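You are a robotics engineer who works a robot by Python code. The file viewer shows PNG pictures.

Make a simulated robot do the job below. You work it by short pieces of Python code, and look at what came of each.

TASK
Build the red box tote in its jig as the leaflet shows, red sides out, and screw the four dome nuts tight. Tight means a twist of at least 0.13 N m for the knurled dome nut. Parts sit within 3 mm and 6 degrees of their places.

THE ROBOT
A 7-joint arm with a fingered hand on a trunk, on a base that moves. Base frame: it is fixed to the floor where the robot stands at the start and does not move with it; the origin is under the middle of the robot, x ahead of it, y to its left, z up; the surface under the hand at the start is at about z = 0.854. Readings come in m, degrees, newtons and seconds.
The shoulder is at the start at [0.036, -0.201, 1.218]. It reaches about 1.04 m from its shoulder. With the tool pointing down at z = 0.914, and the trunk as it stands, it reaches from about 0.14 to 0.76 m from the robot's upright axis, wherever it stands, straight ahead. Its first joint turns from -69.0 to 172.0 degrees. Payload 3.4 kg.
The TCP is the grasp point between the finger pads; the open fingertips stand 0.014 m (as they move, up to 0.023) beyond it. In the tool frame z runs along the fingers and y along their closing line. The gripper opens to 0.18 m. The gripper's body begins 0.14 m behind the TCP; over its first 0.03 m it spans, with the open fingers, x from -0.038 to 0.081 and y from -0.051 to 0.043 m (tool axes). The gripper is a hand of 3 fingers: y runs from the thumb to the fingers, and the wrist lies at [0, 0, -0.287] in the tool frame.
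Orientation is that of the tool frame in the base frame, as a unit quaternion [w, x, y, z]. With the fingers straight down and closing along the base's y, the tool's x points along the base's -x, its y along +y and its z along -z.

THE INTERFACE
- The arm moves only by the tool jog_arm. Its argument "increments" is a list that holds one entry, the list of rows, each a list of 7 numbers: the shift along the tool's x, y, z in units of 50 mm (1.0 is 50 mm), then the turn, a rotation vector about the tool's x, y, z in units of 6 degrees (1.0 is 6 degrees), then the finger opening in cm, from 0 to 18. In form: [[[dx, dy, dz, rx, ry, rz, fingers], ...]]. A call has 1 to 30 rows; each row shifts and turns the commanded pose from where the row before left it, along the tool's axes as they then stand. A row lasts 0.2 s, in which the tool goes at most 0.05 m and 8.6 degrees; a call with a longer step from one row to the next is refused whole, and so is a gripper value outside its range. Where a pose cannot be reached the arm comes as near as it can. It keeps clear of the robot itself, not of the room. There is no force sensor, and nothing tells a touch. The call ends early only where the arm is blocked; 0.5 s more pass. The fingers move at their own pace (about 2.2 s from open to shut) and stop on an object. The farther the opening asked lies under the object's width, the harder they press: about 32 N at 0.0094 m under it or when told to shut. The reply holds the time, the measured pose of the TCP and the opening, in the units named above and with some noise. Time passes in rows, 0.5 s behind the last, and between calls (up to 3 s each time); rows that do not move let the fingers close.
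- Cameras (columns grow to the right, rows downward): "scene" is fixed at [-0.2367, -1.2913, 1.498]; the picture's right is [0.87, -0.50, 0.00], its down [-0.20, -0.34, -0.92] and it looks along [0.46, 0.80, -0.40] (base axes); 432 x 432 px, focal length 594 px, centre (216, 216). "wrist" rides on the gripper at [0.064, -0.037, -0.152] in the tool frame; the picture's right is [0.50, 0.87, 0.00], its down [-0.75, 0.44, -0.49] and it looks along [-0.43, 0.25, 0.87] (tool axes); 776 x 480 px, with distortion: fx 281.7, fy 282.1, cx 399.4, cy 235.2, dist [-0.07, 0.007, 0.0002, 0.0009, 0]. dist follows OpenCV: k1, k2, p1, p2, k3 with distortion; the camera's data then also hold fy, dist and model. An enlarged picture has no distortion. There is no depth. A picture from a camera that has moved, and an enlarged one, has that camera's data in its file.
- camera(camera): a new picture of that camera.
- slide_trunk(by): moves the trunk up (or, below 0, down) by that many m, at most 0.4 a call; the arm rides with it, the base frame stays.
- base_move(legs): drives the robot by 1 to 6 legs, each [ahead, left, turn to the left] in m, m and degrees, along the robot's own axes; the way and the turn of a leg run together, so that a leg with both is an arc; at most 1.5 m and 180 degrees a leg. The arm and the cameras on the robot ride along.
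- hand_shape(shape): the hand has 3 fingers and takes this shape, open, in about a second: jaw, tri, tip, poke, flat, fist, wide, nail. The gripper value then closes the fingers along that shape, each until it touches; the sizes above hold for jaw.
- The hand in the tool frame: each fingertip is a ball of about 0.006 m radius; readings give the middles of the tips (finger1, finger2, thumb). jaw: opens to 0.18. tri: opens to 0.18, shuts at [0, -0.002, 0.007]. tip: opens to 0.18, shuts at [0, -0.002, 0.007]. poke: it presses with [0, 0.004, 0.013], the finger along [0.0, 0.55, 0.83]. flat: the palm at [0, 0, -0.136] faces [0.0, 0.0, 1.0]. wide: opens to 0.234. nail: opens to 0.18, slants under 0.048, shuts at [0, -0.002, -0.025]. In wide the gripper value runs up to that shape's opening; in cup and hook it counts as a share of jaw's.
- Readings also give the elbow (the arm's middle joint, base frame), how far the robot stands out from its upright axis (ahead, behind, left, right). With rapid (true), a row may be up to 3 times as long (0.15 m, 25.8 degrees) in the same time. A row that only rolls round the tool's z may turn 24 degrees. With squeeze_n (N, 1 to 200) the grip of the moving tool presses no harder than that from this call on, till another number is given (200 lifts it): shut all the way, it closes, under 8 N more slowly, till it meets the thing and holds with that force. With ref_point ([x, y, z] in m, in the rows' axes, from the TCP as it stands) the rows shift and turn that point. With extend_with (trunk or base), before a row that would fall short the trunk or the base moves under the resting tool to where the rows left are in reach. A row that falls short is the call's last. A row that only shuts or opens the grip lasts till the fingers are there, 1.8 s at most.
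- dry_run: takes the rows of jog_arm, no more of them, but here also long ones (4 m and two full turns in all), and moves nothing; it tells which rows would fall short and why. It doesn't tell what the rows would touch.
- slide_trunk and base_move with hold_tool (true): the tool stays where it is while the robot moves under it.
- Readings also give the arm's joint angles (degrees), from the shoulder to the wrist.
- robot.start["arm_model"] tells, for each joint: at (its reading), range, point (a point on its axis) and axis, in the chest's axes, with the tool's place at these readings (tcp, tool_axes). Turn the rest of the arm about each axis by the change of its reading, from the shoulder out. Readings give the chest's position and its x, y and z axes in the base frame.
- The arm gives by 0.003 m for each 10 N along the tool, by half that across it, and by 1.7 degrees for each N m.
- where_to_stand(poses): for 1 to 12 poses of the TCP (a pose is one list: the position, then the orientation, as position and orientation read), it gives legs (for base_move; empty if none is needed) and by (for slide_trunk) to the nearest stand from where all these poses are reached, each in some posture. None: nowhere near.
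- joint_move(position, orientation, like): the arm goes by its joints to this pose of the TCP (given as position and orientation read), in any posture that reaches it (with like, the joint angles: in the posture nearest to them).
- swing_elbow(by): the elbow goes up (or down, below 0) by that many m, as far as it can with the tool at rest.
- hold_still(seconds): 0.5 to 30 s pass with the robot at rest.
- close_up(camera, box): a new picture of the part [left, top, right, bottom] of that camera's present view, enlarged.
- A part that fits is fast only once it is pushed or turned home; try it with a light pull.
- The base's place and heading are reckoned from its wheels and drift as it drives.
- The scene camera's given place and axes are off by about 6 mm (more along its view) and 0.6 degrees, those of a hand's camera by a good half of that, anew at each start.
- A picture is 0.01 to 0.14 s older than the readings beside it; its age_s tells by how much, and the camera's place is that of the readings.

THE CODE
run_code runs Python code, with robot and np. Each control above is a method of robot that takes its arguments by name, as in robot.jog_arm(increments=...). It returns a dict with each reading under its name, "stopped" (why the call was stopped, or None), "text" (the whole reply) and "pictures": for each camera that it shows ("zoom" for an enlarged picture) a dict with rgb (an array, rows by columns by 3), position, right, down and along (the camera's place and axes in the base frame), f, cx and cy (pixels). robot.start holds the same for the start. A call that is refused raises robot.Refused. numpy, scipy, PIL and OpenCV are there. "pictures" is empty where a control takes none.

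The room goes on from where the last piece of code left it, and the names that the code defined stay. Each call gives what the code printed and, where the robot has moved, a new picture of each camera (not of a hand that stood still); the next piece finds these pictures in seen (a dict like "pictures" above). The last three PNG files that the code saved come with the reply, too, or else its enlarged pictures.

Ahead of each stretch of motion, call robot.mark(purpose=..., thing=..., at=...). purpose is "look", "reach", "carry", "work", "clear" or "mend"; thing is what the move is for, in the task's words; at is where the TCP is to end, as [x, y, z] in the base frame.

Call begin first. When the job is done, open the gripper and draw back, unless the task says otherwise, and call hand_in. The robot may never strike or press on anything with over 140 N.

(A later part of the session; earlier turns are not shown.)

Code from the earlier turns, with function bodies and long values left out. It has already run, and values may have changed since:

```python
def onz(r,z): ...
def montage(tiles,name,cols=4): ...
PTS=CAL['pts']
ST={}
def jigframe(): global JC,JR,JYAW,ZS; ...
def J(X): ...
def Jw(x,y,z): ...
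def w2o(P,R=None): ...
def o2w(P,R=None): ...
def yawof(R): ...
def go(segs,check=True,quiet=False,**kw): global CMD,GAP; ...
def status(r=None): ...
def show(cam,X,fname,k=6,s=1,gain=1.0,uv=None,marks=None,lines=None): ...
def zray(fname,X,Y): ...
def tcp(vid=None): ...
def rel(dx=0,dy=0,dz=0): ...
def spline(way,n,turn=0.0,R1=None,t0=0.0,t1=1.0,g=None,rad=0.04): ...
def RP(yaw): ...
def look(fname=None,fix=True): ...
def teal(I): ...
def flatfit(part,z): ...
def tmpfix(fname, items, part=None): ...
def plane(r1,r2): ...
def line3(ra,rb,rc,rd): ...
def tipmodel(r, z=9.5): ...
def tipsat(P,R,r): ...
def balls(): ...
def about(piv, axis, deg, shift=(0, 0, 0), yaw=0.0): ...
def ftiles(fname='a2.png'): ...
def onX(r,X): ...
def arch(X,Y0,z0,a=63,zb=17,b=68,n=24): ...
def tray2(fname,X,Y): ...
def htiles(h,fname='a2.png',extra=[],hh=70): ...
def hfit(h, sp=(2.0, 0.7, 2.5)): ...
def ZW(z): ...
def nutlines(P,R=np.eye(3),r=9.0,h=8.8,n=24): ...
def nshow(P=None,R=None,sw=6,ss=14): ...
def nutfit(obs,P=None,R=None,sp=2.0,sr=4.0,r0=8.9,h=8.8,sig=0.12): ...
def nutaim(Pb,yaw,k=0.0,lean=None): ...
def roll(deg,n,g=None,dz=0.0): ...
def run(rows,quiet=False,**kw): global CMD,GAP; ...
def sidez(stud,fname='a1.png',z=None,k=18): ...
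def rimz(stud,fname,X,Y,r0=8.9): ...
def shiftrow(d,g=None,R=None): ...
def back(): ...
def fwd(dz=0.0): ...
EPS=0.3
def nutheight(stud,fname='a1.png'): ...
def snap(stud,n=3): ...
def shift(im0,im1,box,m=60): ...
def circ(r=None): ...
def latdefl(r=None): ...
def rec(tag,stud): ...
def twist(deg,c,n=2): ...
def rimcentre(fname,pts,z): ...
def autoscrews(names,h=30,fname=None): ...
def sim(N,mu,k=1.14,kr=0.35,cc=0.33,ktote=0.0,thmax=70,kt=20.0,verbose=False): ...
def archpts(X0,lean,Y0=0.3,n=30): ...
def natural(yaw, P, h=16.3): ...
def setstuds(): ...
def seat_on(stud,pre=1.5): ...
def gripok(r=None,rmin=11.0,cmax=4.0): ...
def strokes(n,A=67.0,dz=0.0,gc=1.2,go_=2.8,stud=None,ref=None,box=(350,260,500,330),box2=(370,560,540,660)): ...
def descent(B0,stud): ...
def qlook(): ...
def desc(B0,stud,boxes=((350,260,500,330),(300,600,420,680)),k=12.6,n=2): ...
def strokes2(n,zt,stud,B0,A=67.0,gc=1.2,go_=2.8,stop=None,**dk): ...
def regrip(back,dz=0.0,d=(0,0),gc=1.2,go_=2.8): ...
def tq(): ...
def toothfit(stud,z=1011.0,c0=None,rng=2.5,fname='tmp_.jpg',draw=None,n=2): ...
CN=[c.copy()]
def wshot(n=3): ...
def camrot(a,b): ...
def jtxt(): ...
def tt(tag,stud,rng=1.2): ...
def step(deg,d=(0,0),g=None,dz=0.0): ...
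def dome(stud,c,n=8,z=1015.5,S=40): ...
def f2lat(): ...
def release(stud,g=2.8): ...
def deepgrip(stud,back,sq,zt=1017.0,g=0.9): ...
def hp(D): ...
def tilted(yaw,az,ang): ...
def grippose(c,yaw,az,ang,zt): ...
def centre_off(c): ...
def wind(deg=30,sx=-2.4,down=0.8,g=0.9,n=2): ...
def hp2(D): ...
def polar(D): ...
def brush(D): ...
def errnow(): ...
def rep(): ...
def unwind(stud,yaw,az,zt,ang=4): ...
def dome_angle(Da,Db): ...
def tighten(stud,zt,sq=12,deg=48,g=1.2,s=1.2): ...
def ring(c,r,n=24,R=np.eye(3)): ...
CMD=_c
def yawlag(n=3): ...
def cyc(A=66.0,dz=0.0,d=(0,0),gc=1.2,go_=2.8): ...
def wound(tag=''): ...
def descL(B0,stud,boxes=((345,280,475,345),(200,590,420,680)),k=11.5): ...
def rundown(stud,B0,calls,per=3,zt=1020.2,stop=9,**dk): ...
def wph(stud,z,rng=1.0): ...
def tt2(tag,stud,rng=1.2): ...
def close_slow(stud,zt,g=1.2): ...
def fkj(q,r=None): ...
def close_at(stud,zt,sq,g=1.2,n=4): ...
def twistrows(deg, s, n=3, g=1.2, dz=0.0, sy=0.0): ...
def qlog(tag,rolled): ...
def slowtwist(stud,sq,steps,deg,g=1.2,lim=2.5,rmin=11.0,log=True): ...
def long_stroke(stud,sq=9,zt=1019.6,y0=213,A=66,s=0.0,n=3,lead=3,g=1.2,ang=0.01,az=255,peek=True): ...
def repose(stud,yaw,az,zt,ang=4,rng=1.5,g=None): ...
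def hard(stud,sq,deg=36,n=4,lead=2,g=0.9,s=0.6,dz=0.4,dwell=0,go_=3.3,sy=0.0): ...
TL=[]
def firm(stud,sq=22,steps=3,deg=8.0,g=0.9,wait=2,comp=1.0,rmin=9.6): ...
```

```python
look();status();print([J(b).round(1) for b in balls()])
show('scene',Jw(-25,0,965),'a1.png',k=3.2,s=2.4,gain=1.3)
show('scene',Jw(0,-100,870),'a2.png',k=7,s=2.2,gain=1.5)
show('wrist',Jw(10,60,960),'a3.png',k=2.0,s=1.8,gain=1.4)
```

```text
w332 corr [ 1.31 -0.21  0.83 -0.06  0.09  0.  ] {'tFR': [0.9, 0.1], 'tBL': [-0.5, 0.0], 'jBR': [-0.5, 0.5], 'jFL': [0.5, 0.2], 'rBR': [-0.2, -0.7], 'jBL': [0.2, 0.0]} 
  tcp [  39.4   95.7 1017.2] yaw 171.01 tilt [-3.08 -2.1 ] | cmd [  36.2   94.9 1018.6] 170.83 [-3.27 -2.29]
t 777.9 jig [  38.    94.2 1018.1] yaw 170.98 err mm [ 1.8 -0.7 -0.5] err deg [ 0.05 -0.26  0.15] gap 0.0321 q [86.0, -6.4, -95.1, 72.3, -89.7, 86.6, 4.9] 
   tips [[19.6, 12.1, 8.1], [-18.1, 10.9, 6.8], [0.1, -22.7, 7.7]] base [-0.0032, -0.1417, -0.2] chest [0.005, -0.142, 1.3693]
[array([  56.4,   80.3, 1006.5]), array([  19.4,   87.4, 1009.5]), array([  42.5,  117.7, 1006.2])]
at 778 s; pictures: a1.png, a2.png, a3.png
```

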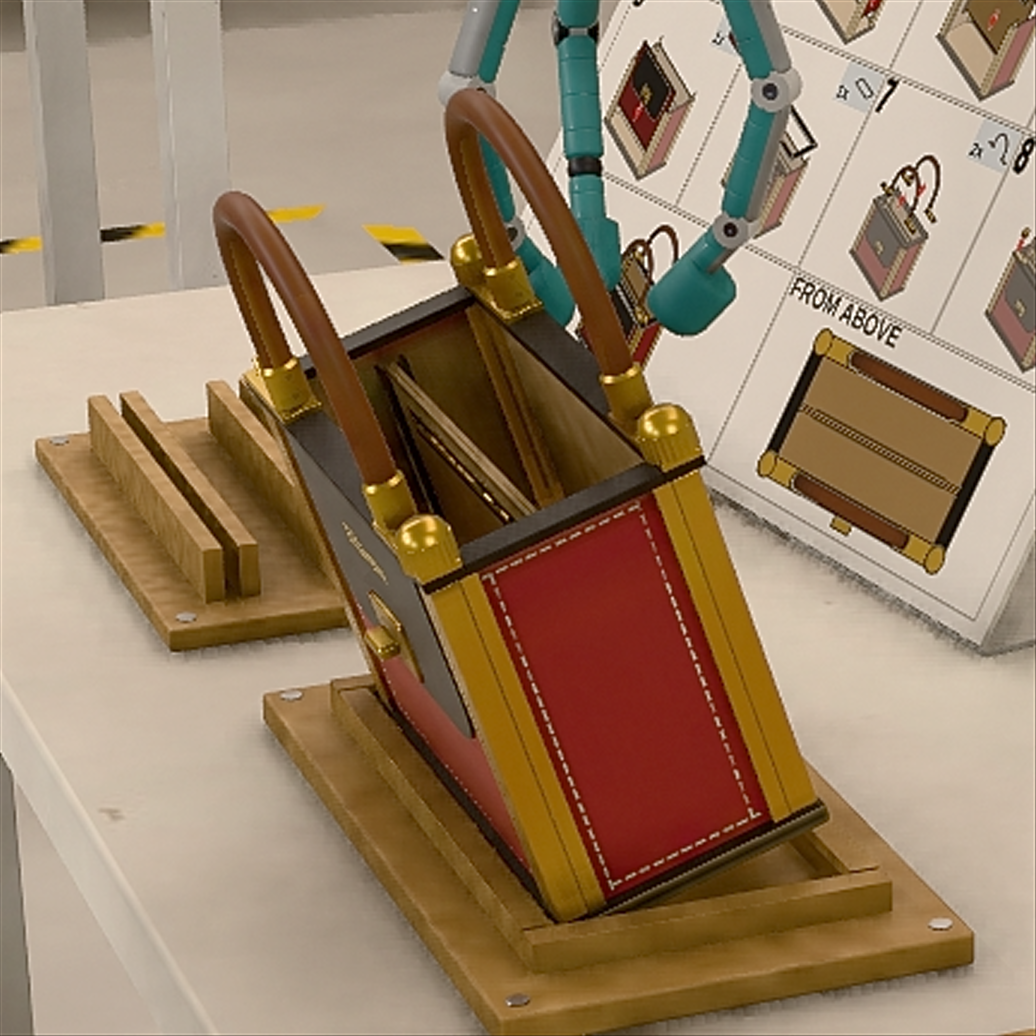

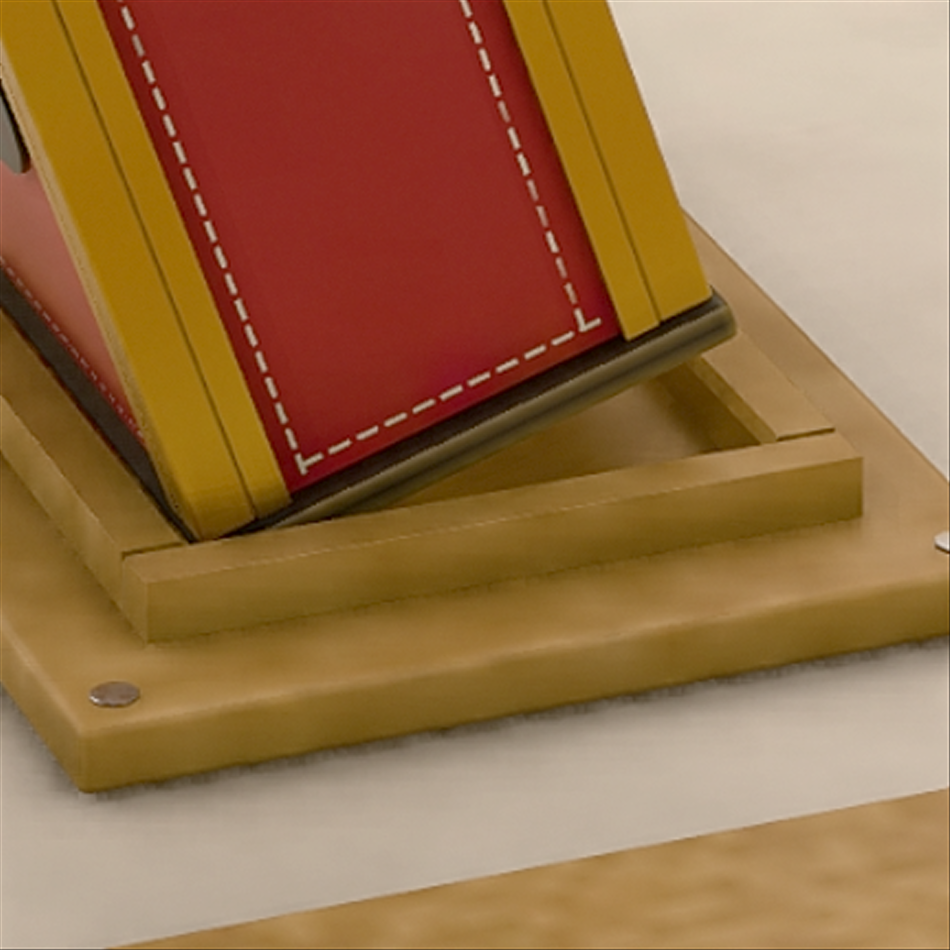

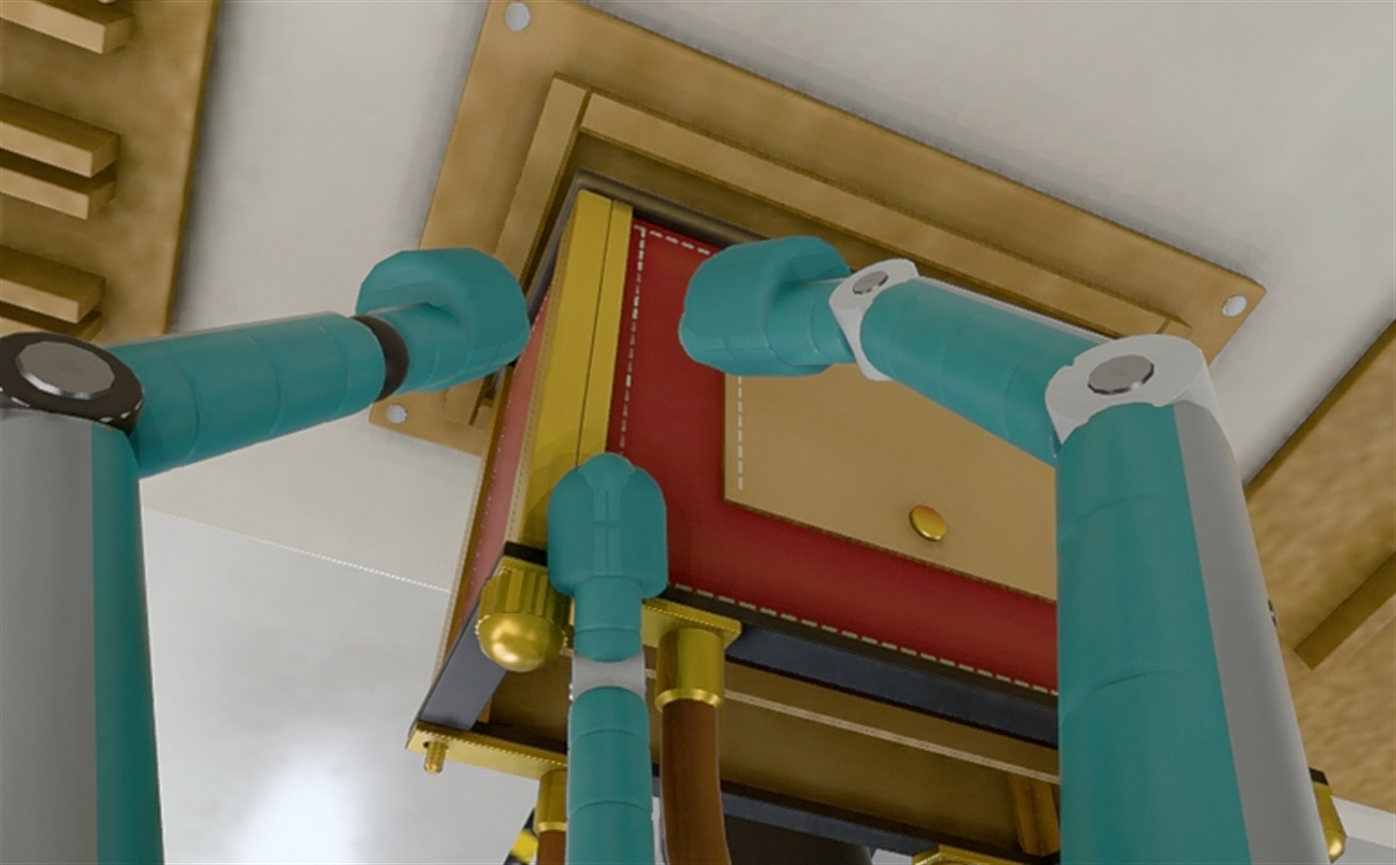

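```python
def onY(ray,Y):
    o,d=ray;oj=J(o);dj=JR.T@d;t=(Y-oj[1])/dj[1];return oj+dj*t
for nm,f,xy in [('base BR bottom','a2.png',(736,333)),('post BR foot','a2.png',(710,295)),('post FR foot','a2.png',(197,541)),('frame BR top','a1.png',(705,456)),('frame FR top','a1.png',(424,587))]:
    print(nm,onY(zray(f,*xy),-103).round(1))
print('fence inner BR',J(onz(zray('a2.png',779,440),ZW(866))).round(1),'inner FR',J(onz(zray('a2.png',192,543),ZW(866))).round(1))
for nm,xy in [('frame BL top corner',(507,543)),('base BL top corner',(578,172)),('frame FL corner',(417,722))]: print(nm,onY(zray('a3.png',*xy),103).round(1))
```

```text
base BR bottom [  44.1 -103.   888.2]
post BR foot [  39.6 -103.   895.7]
post FR foot [ -47.7 -103.   868. ]
frame BR top [   3.9 -103.  1017.8]
frame FR top [ -87.  -103.   988.2]
fence inner BR [ 52.9 -99.2 866. ] inner FR [-47.4 -99.4 866. ]
frame BL top corner [   6.1  103.  1018.3]
base BL top corner [ 46.2 103.  901.2]
frame FL corner [-72.4 103.  996.1]
at 778 s; pictures: none, as the robot has not moved
```

```python
def cp(a):
    a=np.radians(a);return np.array([-47+96*np.cos(a)-141*np.sin(a),858+96*np.sin(a)+141*np.cos(a)])
A0=cp(18.0);print(A0,cp(0))
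robot.mark(purpose='mend',thing='red box tote',at=w2o(rel(50,0,-19)).tolist())
angs=[17.6,16.7,15.4,14,12.5,11,9.5,8.2,7.2,6.6]
segs=[dict(P=rel(cp(a)[0]-A0[0],0,(cp(a)[1]-A0[1])*0.85),n=1,ease=False) for a in angs]
r=go(segs)
look()
show('scene',Jw(-5,0,955),'a1.png',k=3.2,s=2.2,gain=1.3)
show('scene',Jw(45,-100,870),'a2.png',k=14,s=2,gain=1.5)
show('wrist',Jw(48,100,868),'a3.png',k=8,s=1.4,gain=1.5)
```

```text
[   0.73   1021.7646] [ 49. 999.]
t 780.5 jig [  69.3   94.5 1008.1] yaw 171.1 err mm [ 1.7 -0.4  0.3] err deg [ 0.05 -0.26  0.26] gap 0.032 q [85.3, -6.6, -95.5, 67.0, -90.0, 86.1, -0.3] 
   tips [[20.8, 12.1, 7.9], [-18.9, 10.4, 7.4], [0.1, -22.7, 7.7]] base [-0.0031, -0.1417, -0.2] chest [0.0052, -0.1423, 1.3693]
w333 corr [ 1.27  0.52 -0.46 -0.02 -0.03  0.02] {'tFR': [0.5, -0.0], 'tBL': [-0.3, 0.4], 'jFL': [0.9, -0.4], 'rBR': [-0.1, -0.7], 'jBL': [-0.7, 0.6]} 
  tcp [  70.4   95.5 1007.2] yaw 171.08 tilt [-3.09 -2.08] | cmd [  67.6   94.9 1007.8] 170.83 [-3.27 -2.29]
at 781 s; pictures: scene, wrist, a1.png, a2.png, a3.png
```

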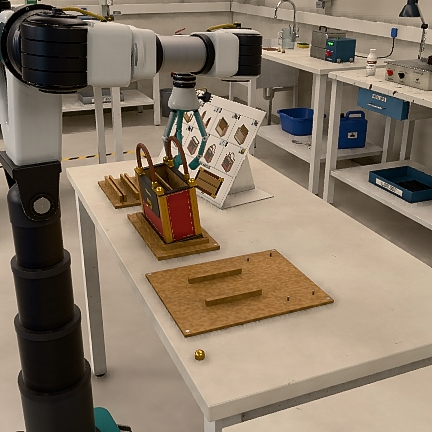

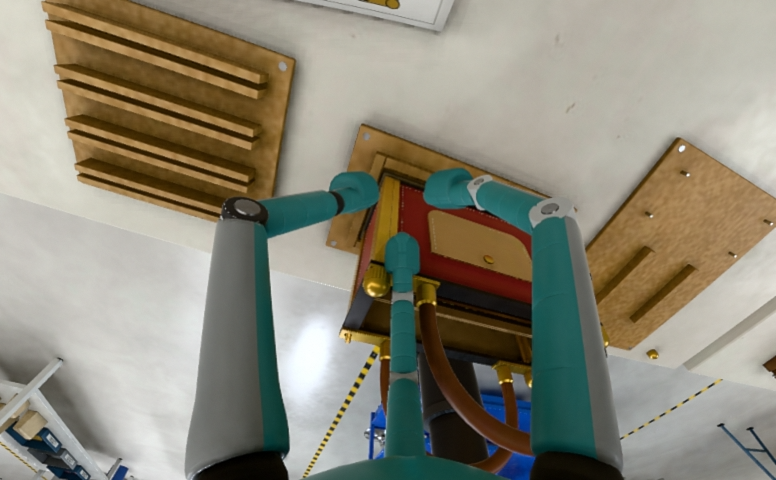

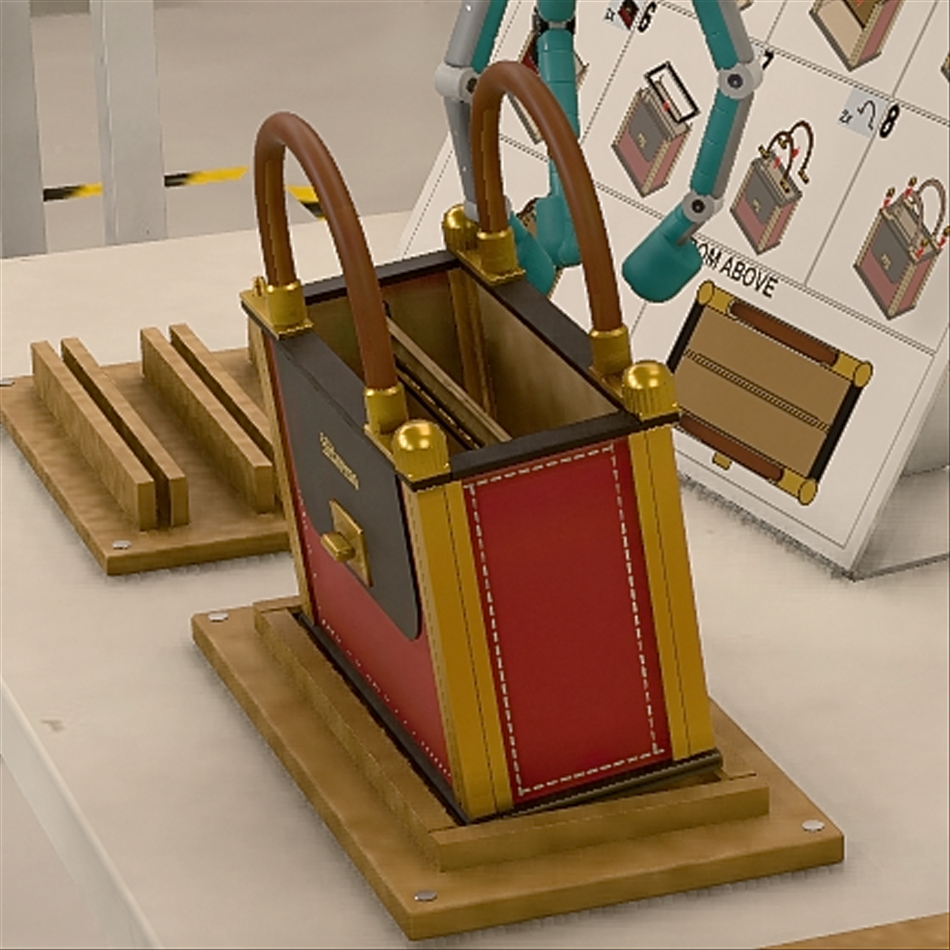

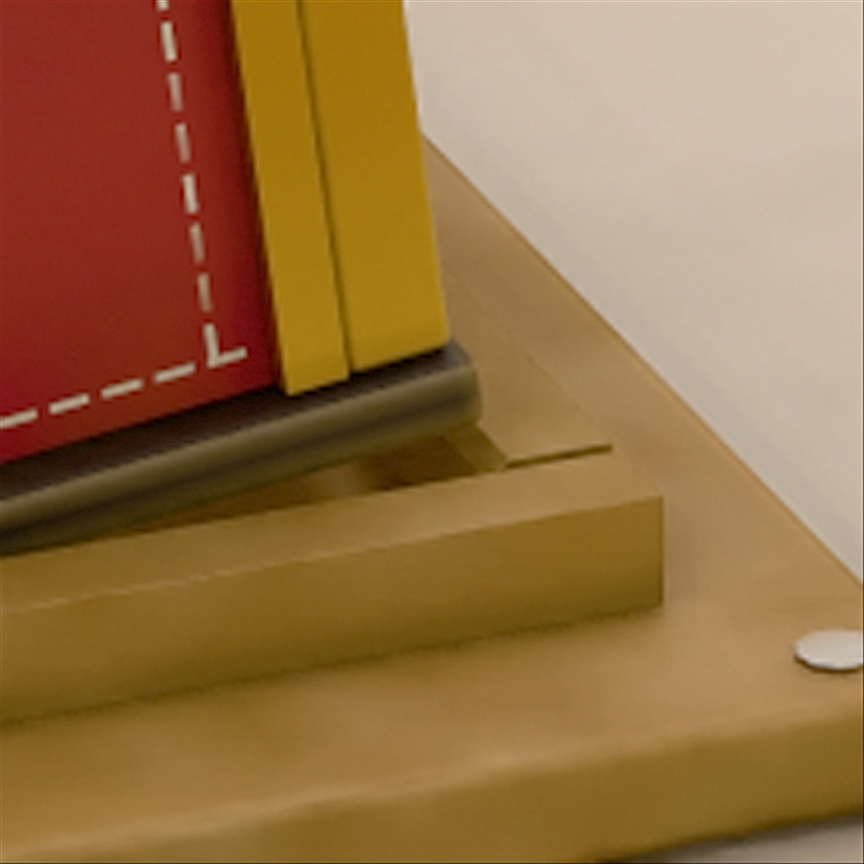

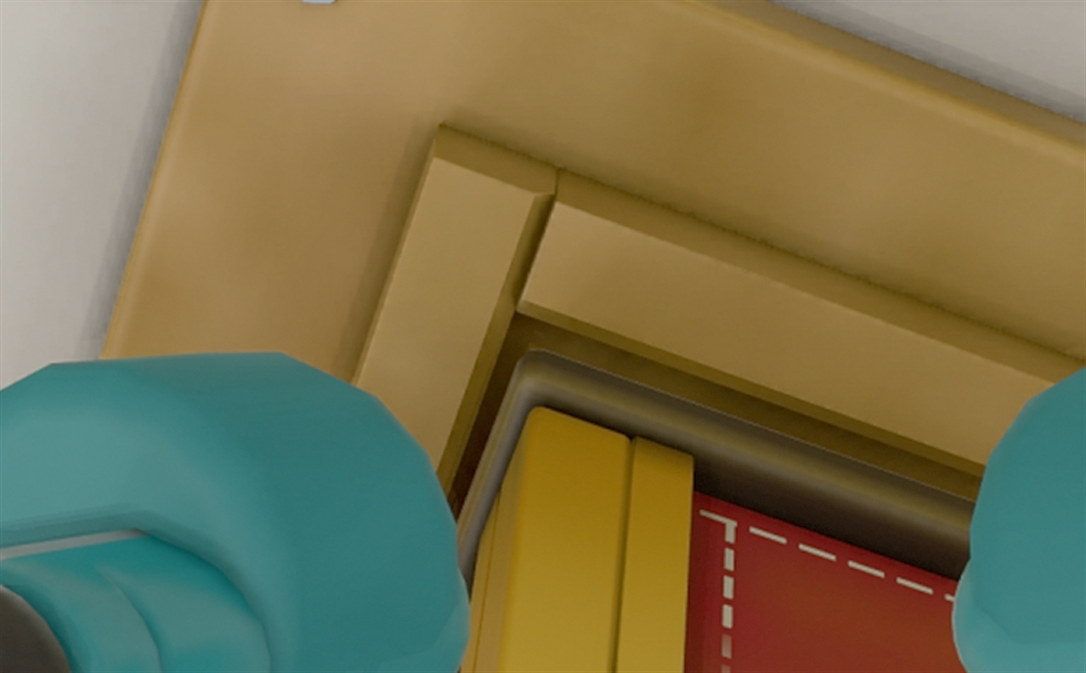

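```python
A1=cp(6.6);angs=[6.0,5.0,3.9,2.8,1.8,0.9,0.0,-1.2,-2.6]
segs=[dict(P=rel(cp(a)[0]-A1[0],0,(cp(max(a,0))[1]-A1[1])*0.85),n=1,ease=False) for a in angs]
r=go(segs)
look()
show('scene',Jw(5,0,955),'a1.png',k=3.2,s=2.2,gain=1.3)
show('scene',Jw(0,-100,870),'a2.png',k=7,s=2,gain=1.5)
TL=[];CN[0]=np.array([41.,95.8]);c,ph,s=toothfit('sBL',c0=CN[0],rng=2.5,draw='BL');print(c,ph,s)
show('wrist',Jw(45,90,940),'a3.png',k=3,s=1.5,gain=1.5)
```

```text
t 783.0 jig [ 91.9  95.4 998.7] yaw 170.87 err mm [ 1.1  0.6 -0.5] err deg [ 0.28 -0.15  0.03] gap 0.0328 q [84.6, -7.1, -95.9, 62.4, -90.2, 85.6, -4.2] 
   tips [[20.8, 12.1, 7.9], [-20.0, 10.6, 6.8], [0.1, -22.7, 7.7]] base [-0.0032, -0.1417, -0.2] chest [0.005, -0.1421, 1.3693]
jFR area ratio 1.69 dropped; w334 corr [ 1.36  0.75  0.25 -0.01  0.02 -0.02] {'tFR': [0.3, 0.5], 'tBL': [-0.5, 0.1], 'jFL': [0.9, -0.3], 'rBR': [-0.2, -0.3], 'jBL': [-0.1, -0.0], 'rBL': [-0.2, 0.1]} 
  tcp [ 93.3  96.1 997.6] yaw 171.04 tilt [-3.04 -2.08] | cmd [ 90.7  94.9 999.2] 170.83 [-3.27 -2.29]
[39.7196 95.5419] 8.608873465873812 56.77435829956011
at 783 s; pictures: scene, wrist, a1.png, a2.png, a3.png
```

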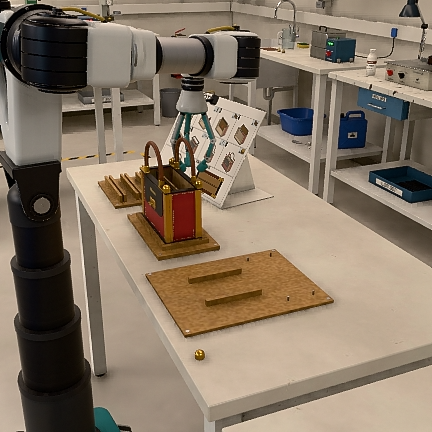

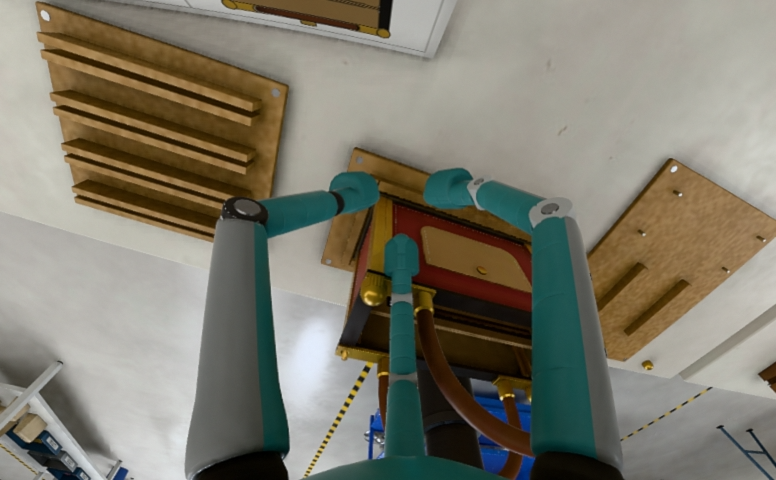

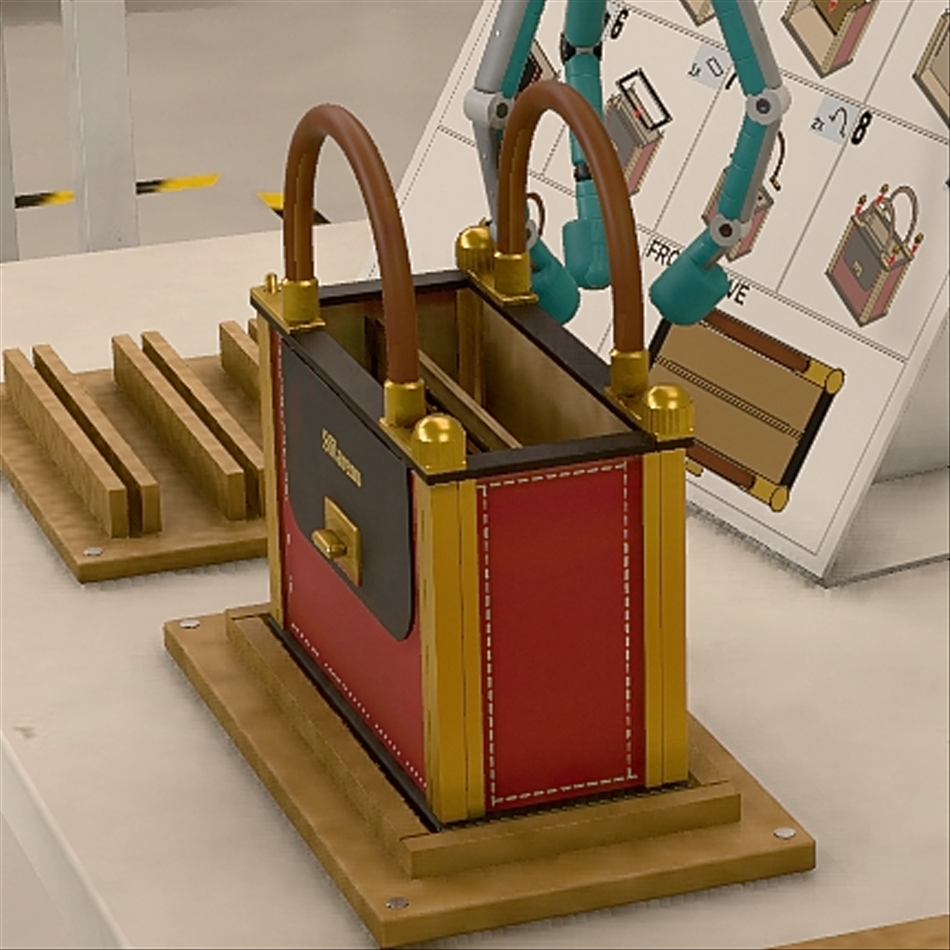

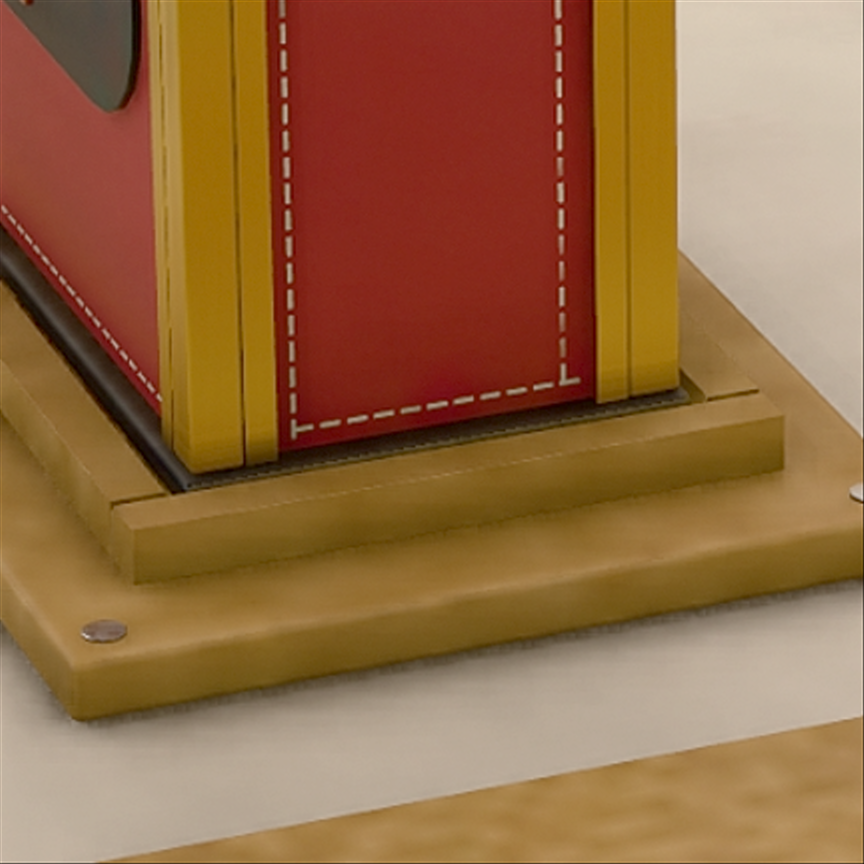

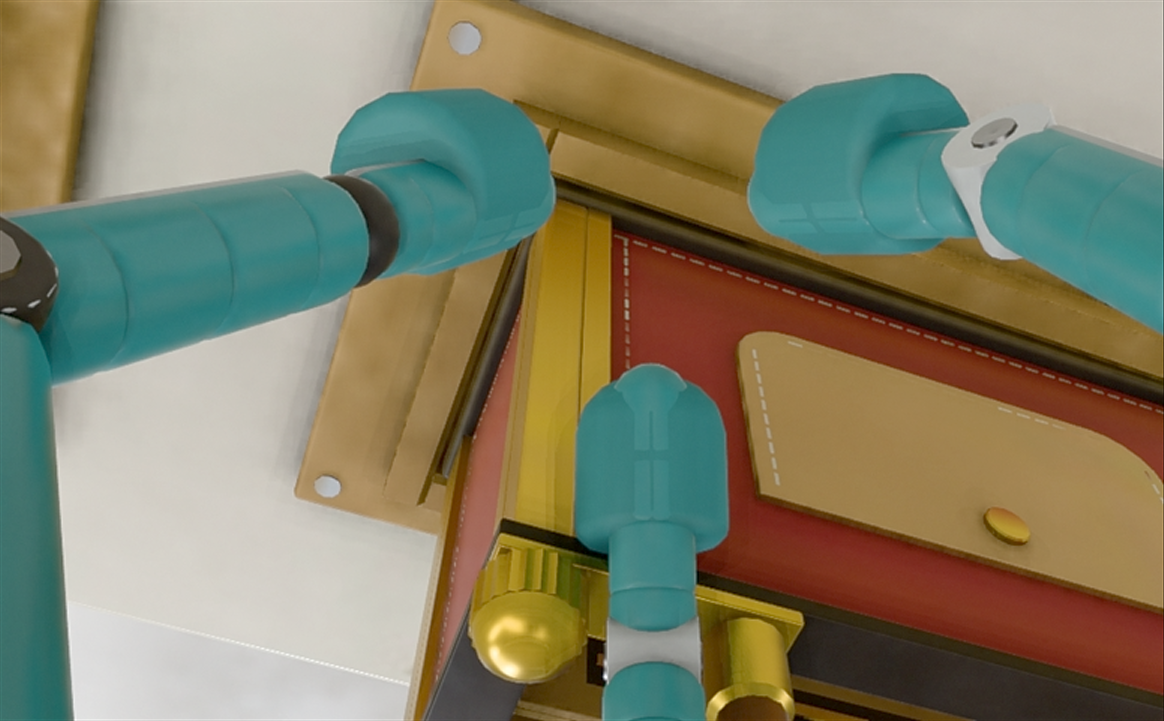

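```python
TL=[]
for z in (1010.6,1011.0,1011.4):
    c,ph,s=toothfit('sBL',z=z,c0=np.array([40.,95.6]),rng=1.5,draw='z%.1f'%z);print(z,c,ph,s)
montage(TL,'a2.png',3)
show('wrist',PTS['sBL']+[0,0,0.0],'a3.png',k=9,s=1.6,gain=1.5);sidez('sBL','a1.png')
```

```text
1010.6 [39.3471 95.4452] 8.610133237680646 56.787476983692414
1011.0 [39.7215 95.5424] 8.5441919559271 57.18097139446634
1011.4 [40.3108 95.784 ] 6.2637414792052155 56.94074445013839
at 783 s; pictures: a2.png, a3.png, a1.png
```

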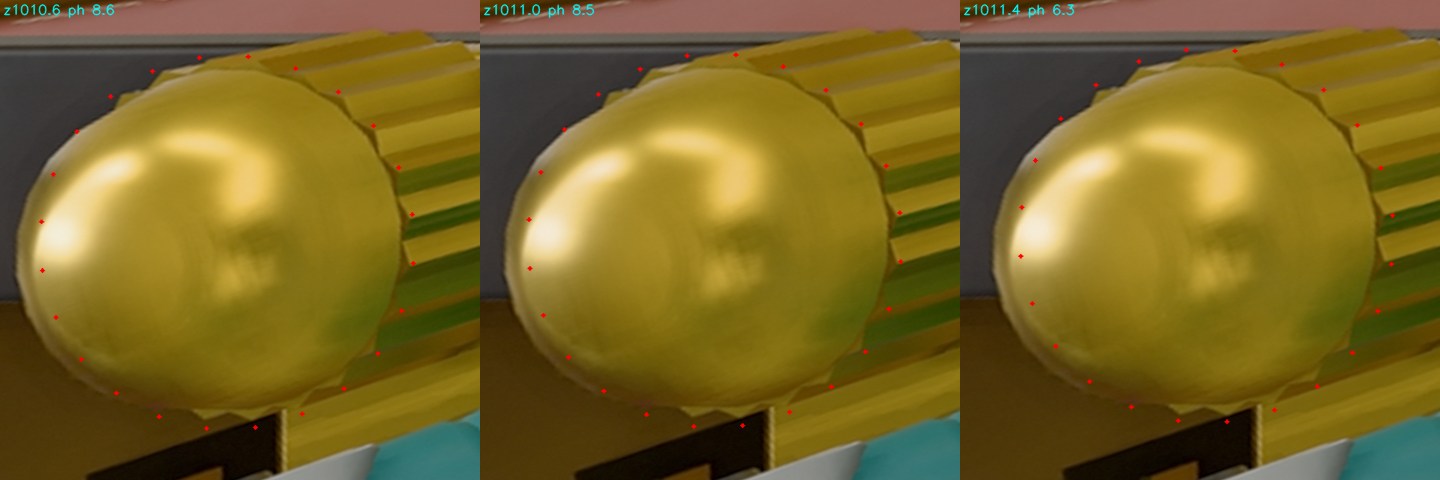

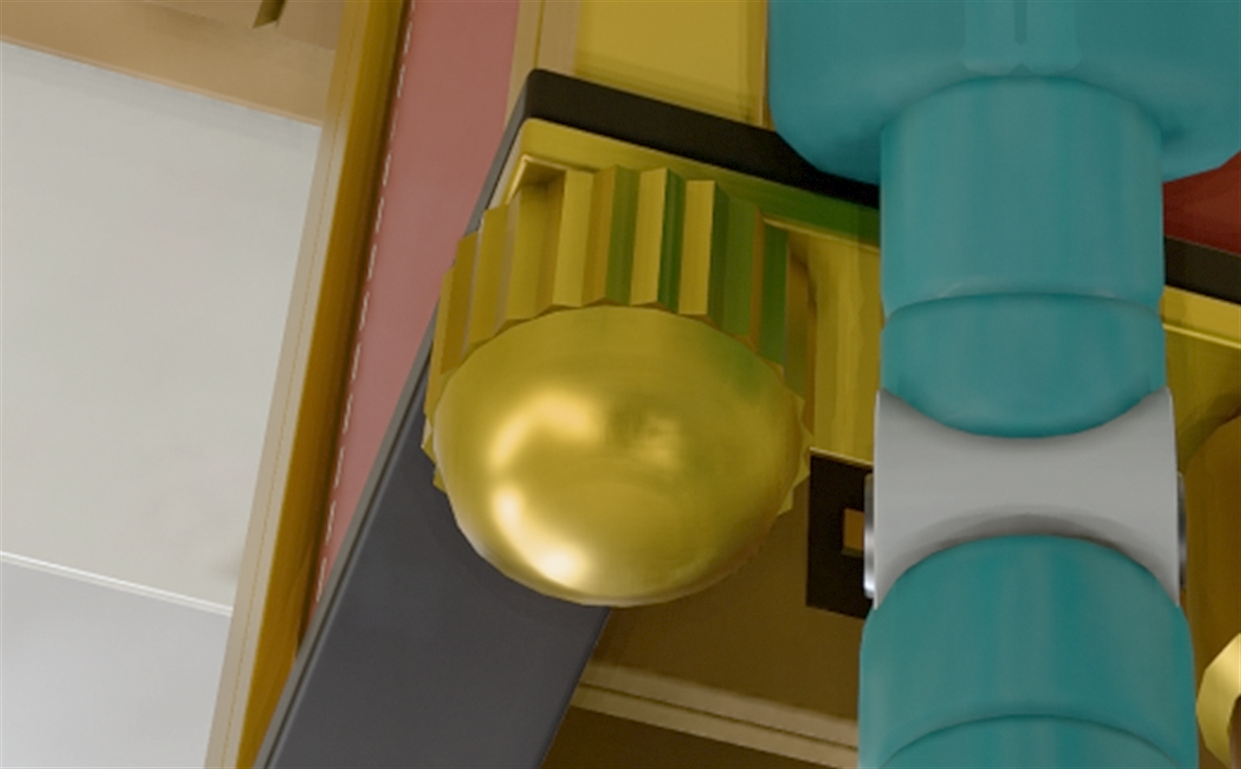

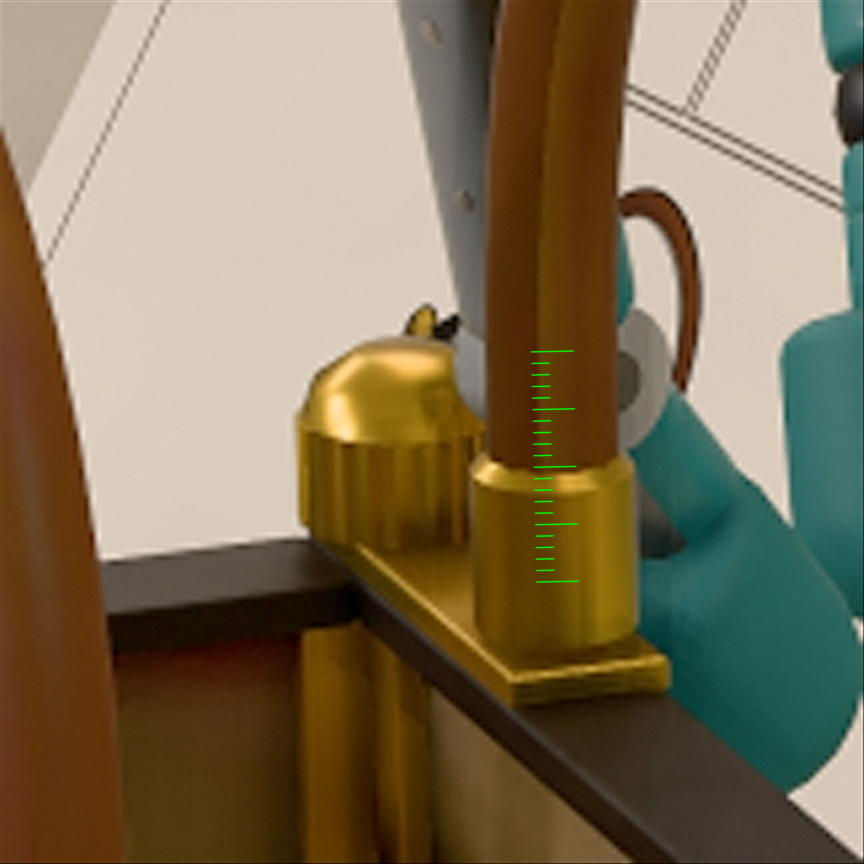

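```python
CN[0]=np.array([39.9,95.6])
P,R=grippose(CN[0],207,255,4,1017.8);e=errnow();P=P-0.8*e;p=J(P)
robot.mark(purpose='mend',thing='dome nut',at=w2o(P).tolist())
segs=spline([rel(2,8,47),Jw(p[0]+2,p[1]+7,1046),P+[0,0,0.010]],10,R1=R,t0=0.62,t1=1.0,g=2.9,rad=0.018)+[dict(P=P+[0,0,0.003],n=1,ease=False),dict(P=P,n=1,ease=False)]
for s in segs: print(J(s['P']).round(0),end=' ')
r=go(segs,rapid=True)
TL=[];tt2('open','sBL',rng=2.0);print(centre_off(CN[0]))
montage(TL,'a2.png',3)
```

```text
[  91.   95. 1002.] [  91.   97. 1010.] [  92.   99. 1022.] [  91.  101. 1037.] [  79.  103. 1046.] [  64.  103. 1046.] [  48.  102. 1045.] [  39.  100. 1039.] [  37.   97. 1032.] [  37.   96. 1029.] [  37.   96. 1022.] [  37.   96. 1019.] t 785.7 jig [  37.1   96.8 1019.1] yaw -153.21 err mm [0.4 1.1 0. ] err deg [ 0.19 -0.02 -0.14] gap 0.0286 q [86.9, -7.9, -95.9, 72.1, -90.6, 87.5, -29.5] 
   tips [[18.2, 10.3, 6.7], [-18.1, 10.3, 6.6], [0.3, -20.3, 6.6]] base [-0.0032, -0.1417, -0.2] chest [0.0048, -0.142, 1.3693]
open  t 785.7 tcp [  38.5   96.8 1018.3] yaw 206.8 lag -0.16 | nut [40.  95.7] tool [1.2 1.3] ph 6.1 (65) | r 20.7 f2 0.64 [[20.9, -0.2, 6.7], [20.8, 0.1, 6.6], [20.3, 0.3, 6.6]]
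[ 0.4458 -0.0366]
at 786 s; pictures: scene, wrist, a2.png
```

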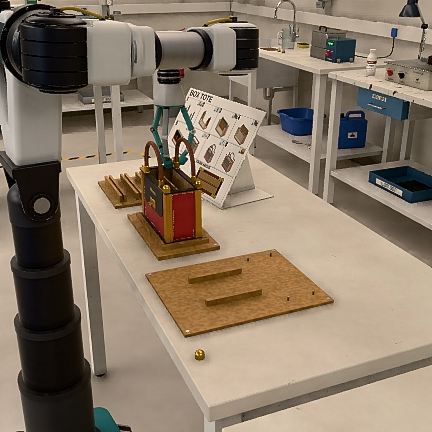

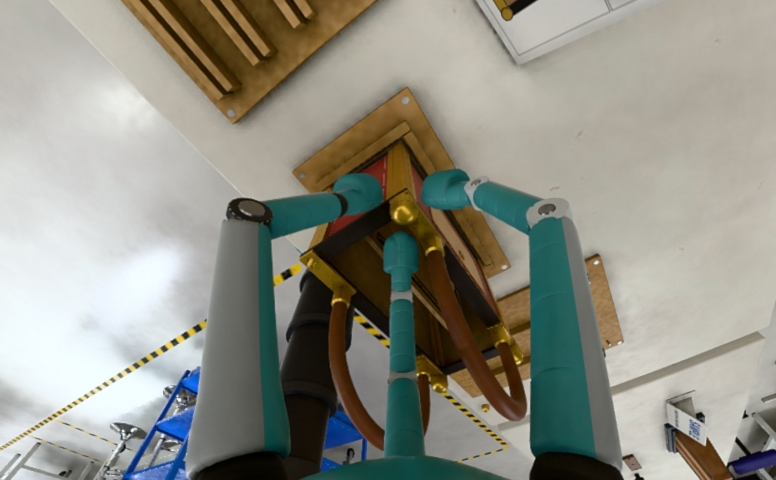

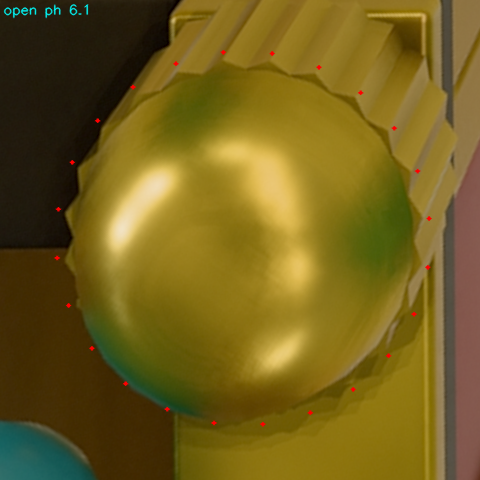

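```python
robot.mark(purpose="work",thing="dome nut",at=[float(v) for v in CMD[0]])
def stepped(stud,sq=12,steps=5,deg=9.6,s=0.24,g=1.2,rmin=11.6,down=0.15):
    c00=CN[0].copy()
    for i in range(steps):
        rows=([[0,0,0.3/50,0,0,EPS/6,g]] if i==0 else [])+[[-s/50,0,down/50,0,0,deg/6,g]]
        run(rows,quiet=True,squeeze_n=sq,rapid=True);tt2('+%d'%(deg*(i+1)),stud)
        L=latdefl()
        if circ()[1]<rmin or np.linalg.norm(CN[0]-c00)>2.6 or abs(L[0][1]-L[1][1])>7: print('enough');break
    y0=yawof(tcp()[1]);P0=J(tcp()[0]);t0=ST['last']['clock'];q0=ST['last']['joint angles'][6]
    if circ()[1]>14.6 or min(l[0] for l in latdefl())<5: print('GRIP LOST, not opening');return None
    run([[0,0,0,0,0,0,3.3]],quiet=True)
    if circ()[1]<18.5: ST['last']=robot.hold_still(seconds=0.5)
    ph=tt2('let go',stud,rng=2.4);dy=(y0-yawof(tcp()[1])+180)%360-180;dP=P0-J(tcp()[0])
    print('   opening %.1f s; spring-back %.2f deg (q7 %.1f), shift %s -> %.2f N m'%(ST['last']['clock']-t0-0.5,dy,ST['last']['joint angles'][6]-q0,dP.round(1),(dy+0.075*dP[0]-0.025*dP[1])/1.7));return ph
TL=[]
if close_at('sBL',1017.7,7.5): stepped('sBL')
montage(TL,'a2.png',4)
```

```text
shut  t 787.3 tcp [  39.3   96.8 1017.4] yaw 205.5 lag 0.12 | nut [40.2 95.7] tool [0.6 1. ] ph 5.7 (42) | r 13.0 f2 1.24 [[14.4, 0.2, 7.5], [12.4, 2.3, 6.4], [11.3, -0.1, 5.5]]
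+9    t 788.3 tcp [  39.    96.8 1017.2] yaw 195.9 lag 0.32 | nut [40.5 95.5] tool [1.4 1.3] ph 6.8 (42) | r 12.6 f2 -0.53 [[14.4, 0.2, 7.5], [11.9, -0.8, 5.8], [11.3, -0.1, 5.5]]
+19   t 789.1 tcp [  38.7   97.  1017.2] yaw 186.4 lag 0.43 | nut [40.9 95.5] tool [2.2 1.3] ph 6.3 (39) | r 12.8 f2 -1.70 [[15.5, -1.8, 7.4], [11.1, -1.9, 5.8], [11.3, -0.1, 5.5]]
+28   t 790.0 tcp [  39.9   97.8 1017.1] yaw 176.4 lag 0.06 | nut [40.9 95.3] tool [1.3 2.1] ph 6.6 (32) | r 12.3 f2 0.96 [[14.2, -2.8, 6.6], [11.2, 0.6, 6.9], [10.7, 0.7, 6.3]]
+38   t 790.8 tcp [  39.1   98.  1017. ] yaw 167.0 lag 0.20 | nut [39.8 94.9] tool [1.5 2.5] ph 6.0 (35) | r 12.4 f2 -0.64 [[14.5, -2.5, 6.7], [11.8, -0.4, 5.8], [10.1, 0.2, 4.4]]
+48   t 791.5 tcp [  39.5   98.4 1017. ] yaw 157.7 lag 0.46 | nut [39.6 95.1] tool [1.3 2.6] ph 4.9 (38) | r 12.1 f2 -1.45 [[14.1, -3.3, 7.4], [11.6, -2.1, 5.7], [9.7, -0.5, 6.0]]
let go t 792.7 tcp [  38.3   96.5 1016.8] yaw 157.4 lag 0.22 | nut [40.1 95. ] tool [2.2 0.3] ph 5.7 (70) | r 23.2 f2 -0.17 [[23.0, -0.6, 7.5], [22.3, 0.5, 6.9], [24.4, 0.6, 6.8]]
   opening 0.7 s; spring-back 0.25 deg (q7 0.2), shift [1.1 1.9 0.2] -> 0.17 N m
at 793 s; pictures: scene, wrist, a2.png
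```

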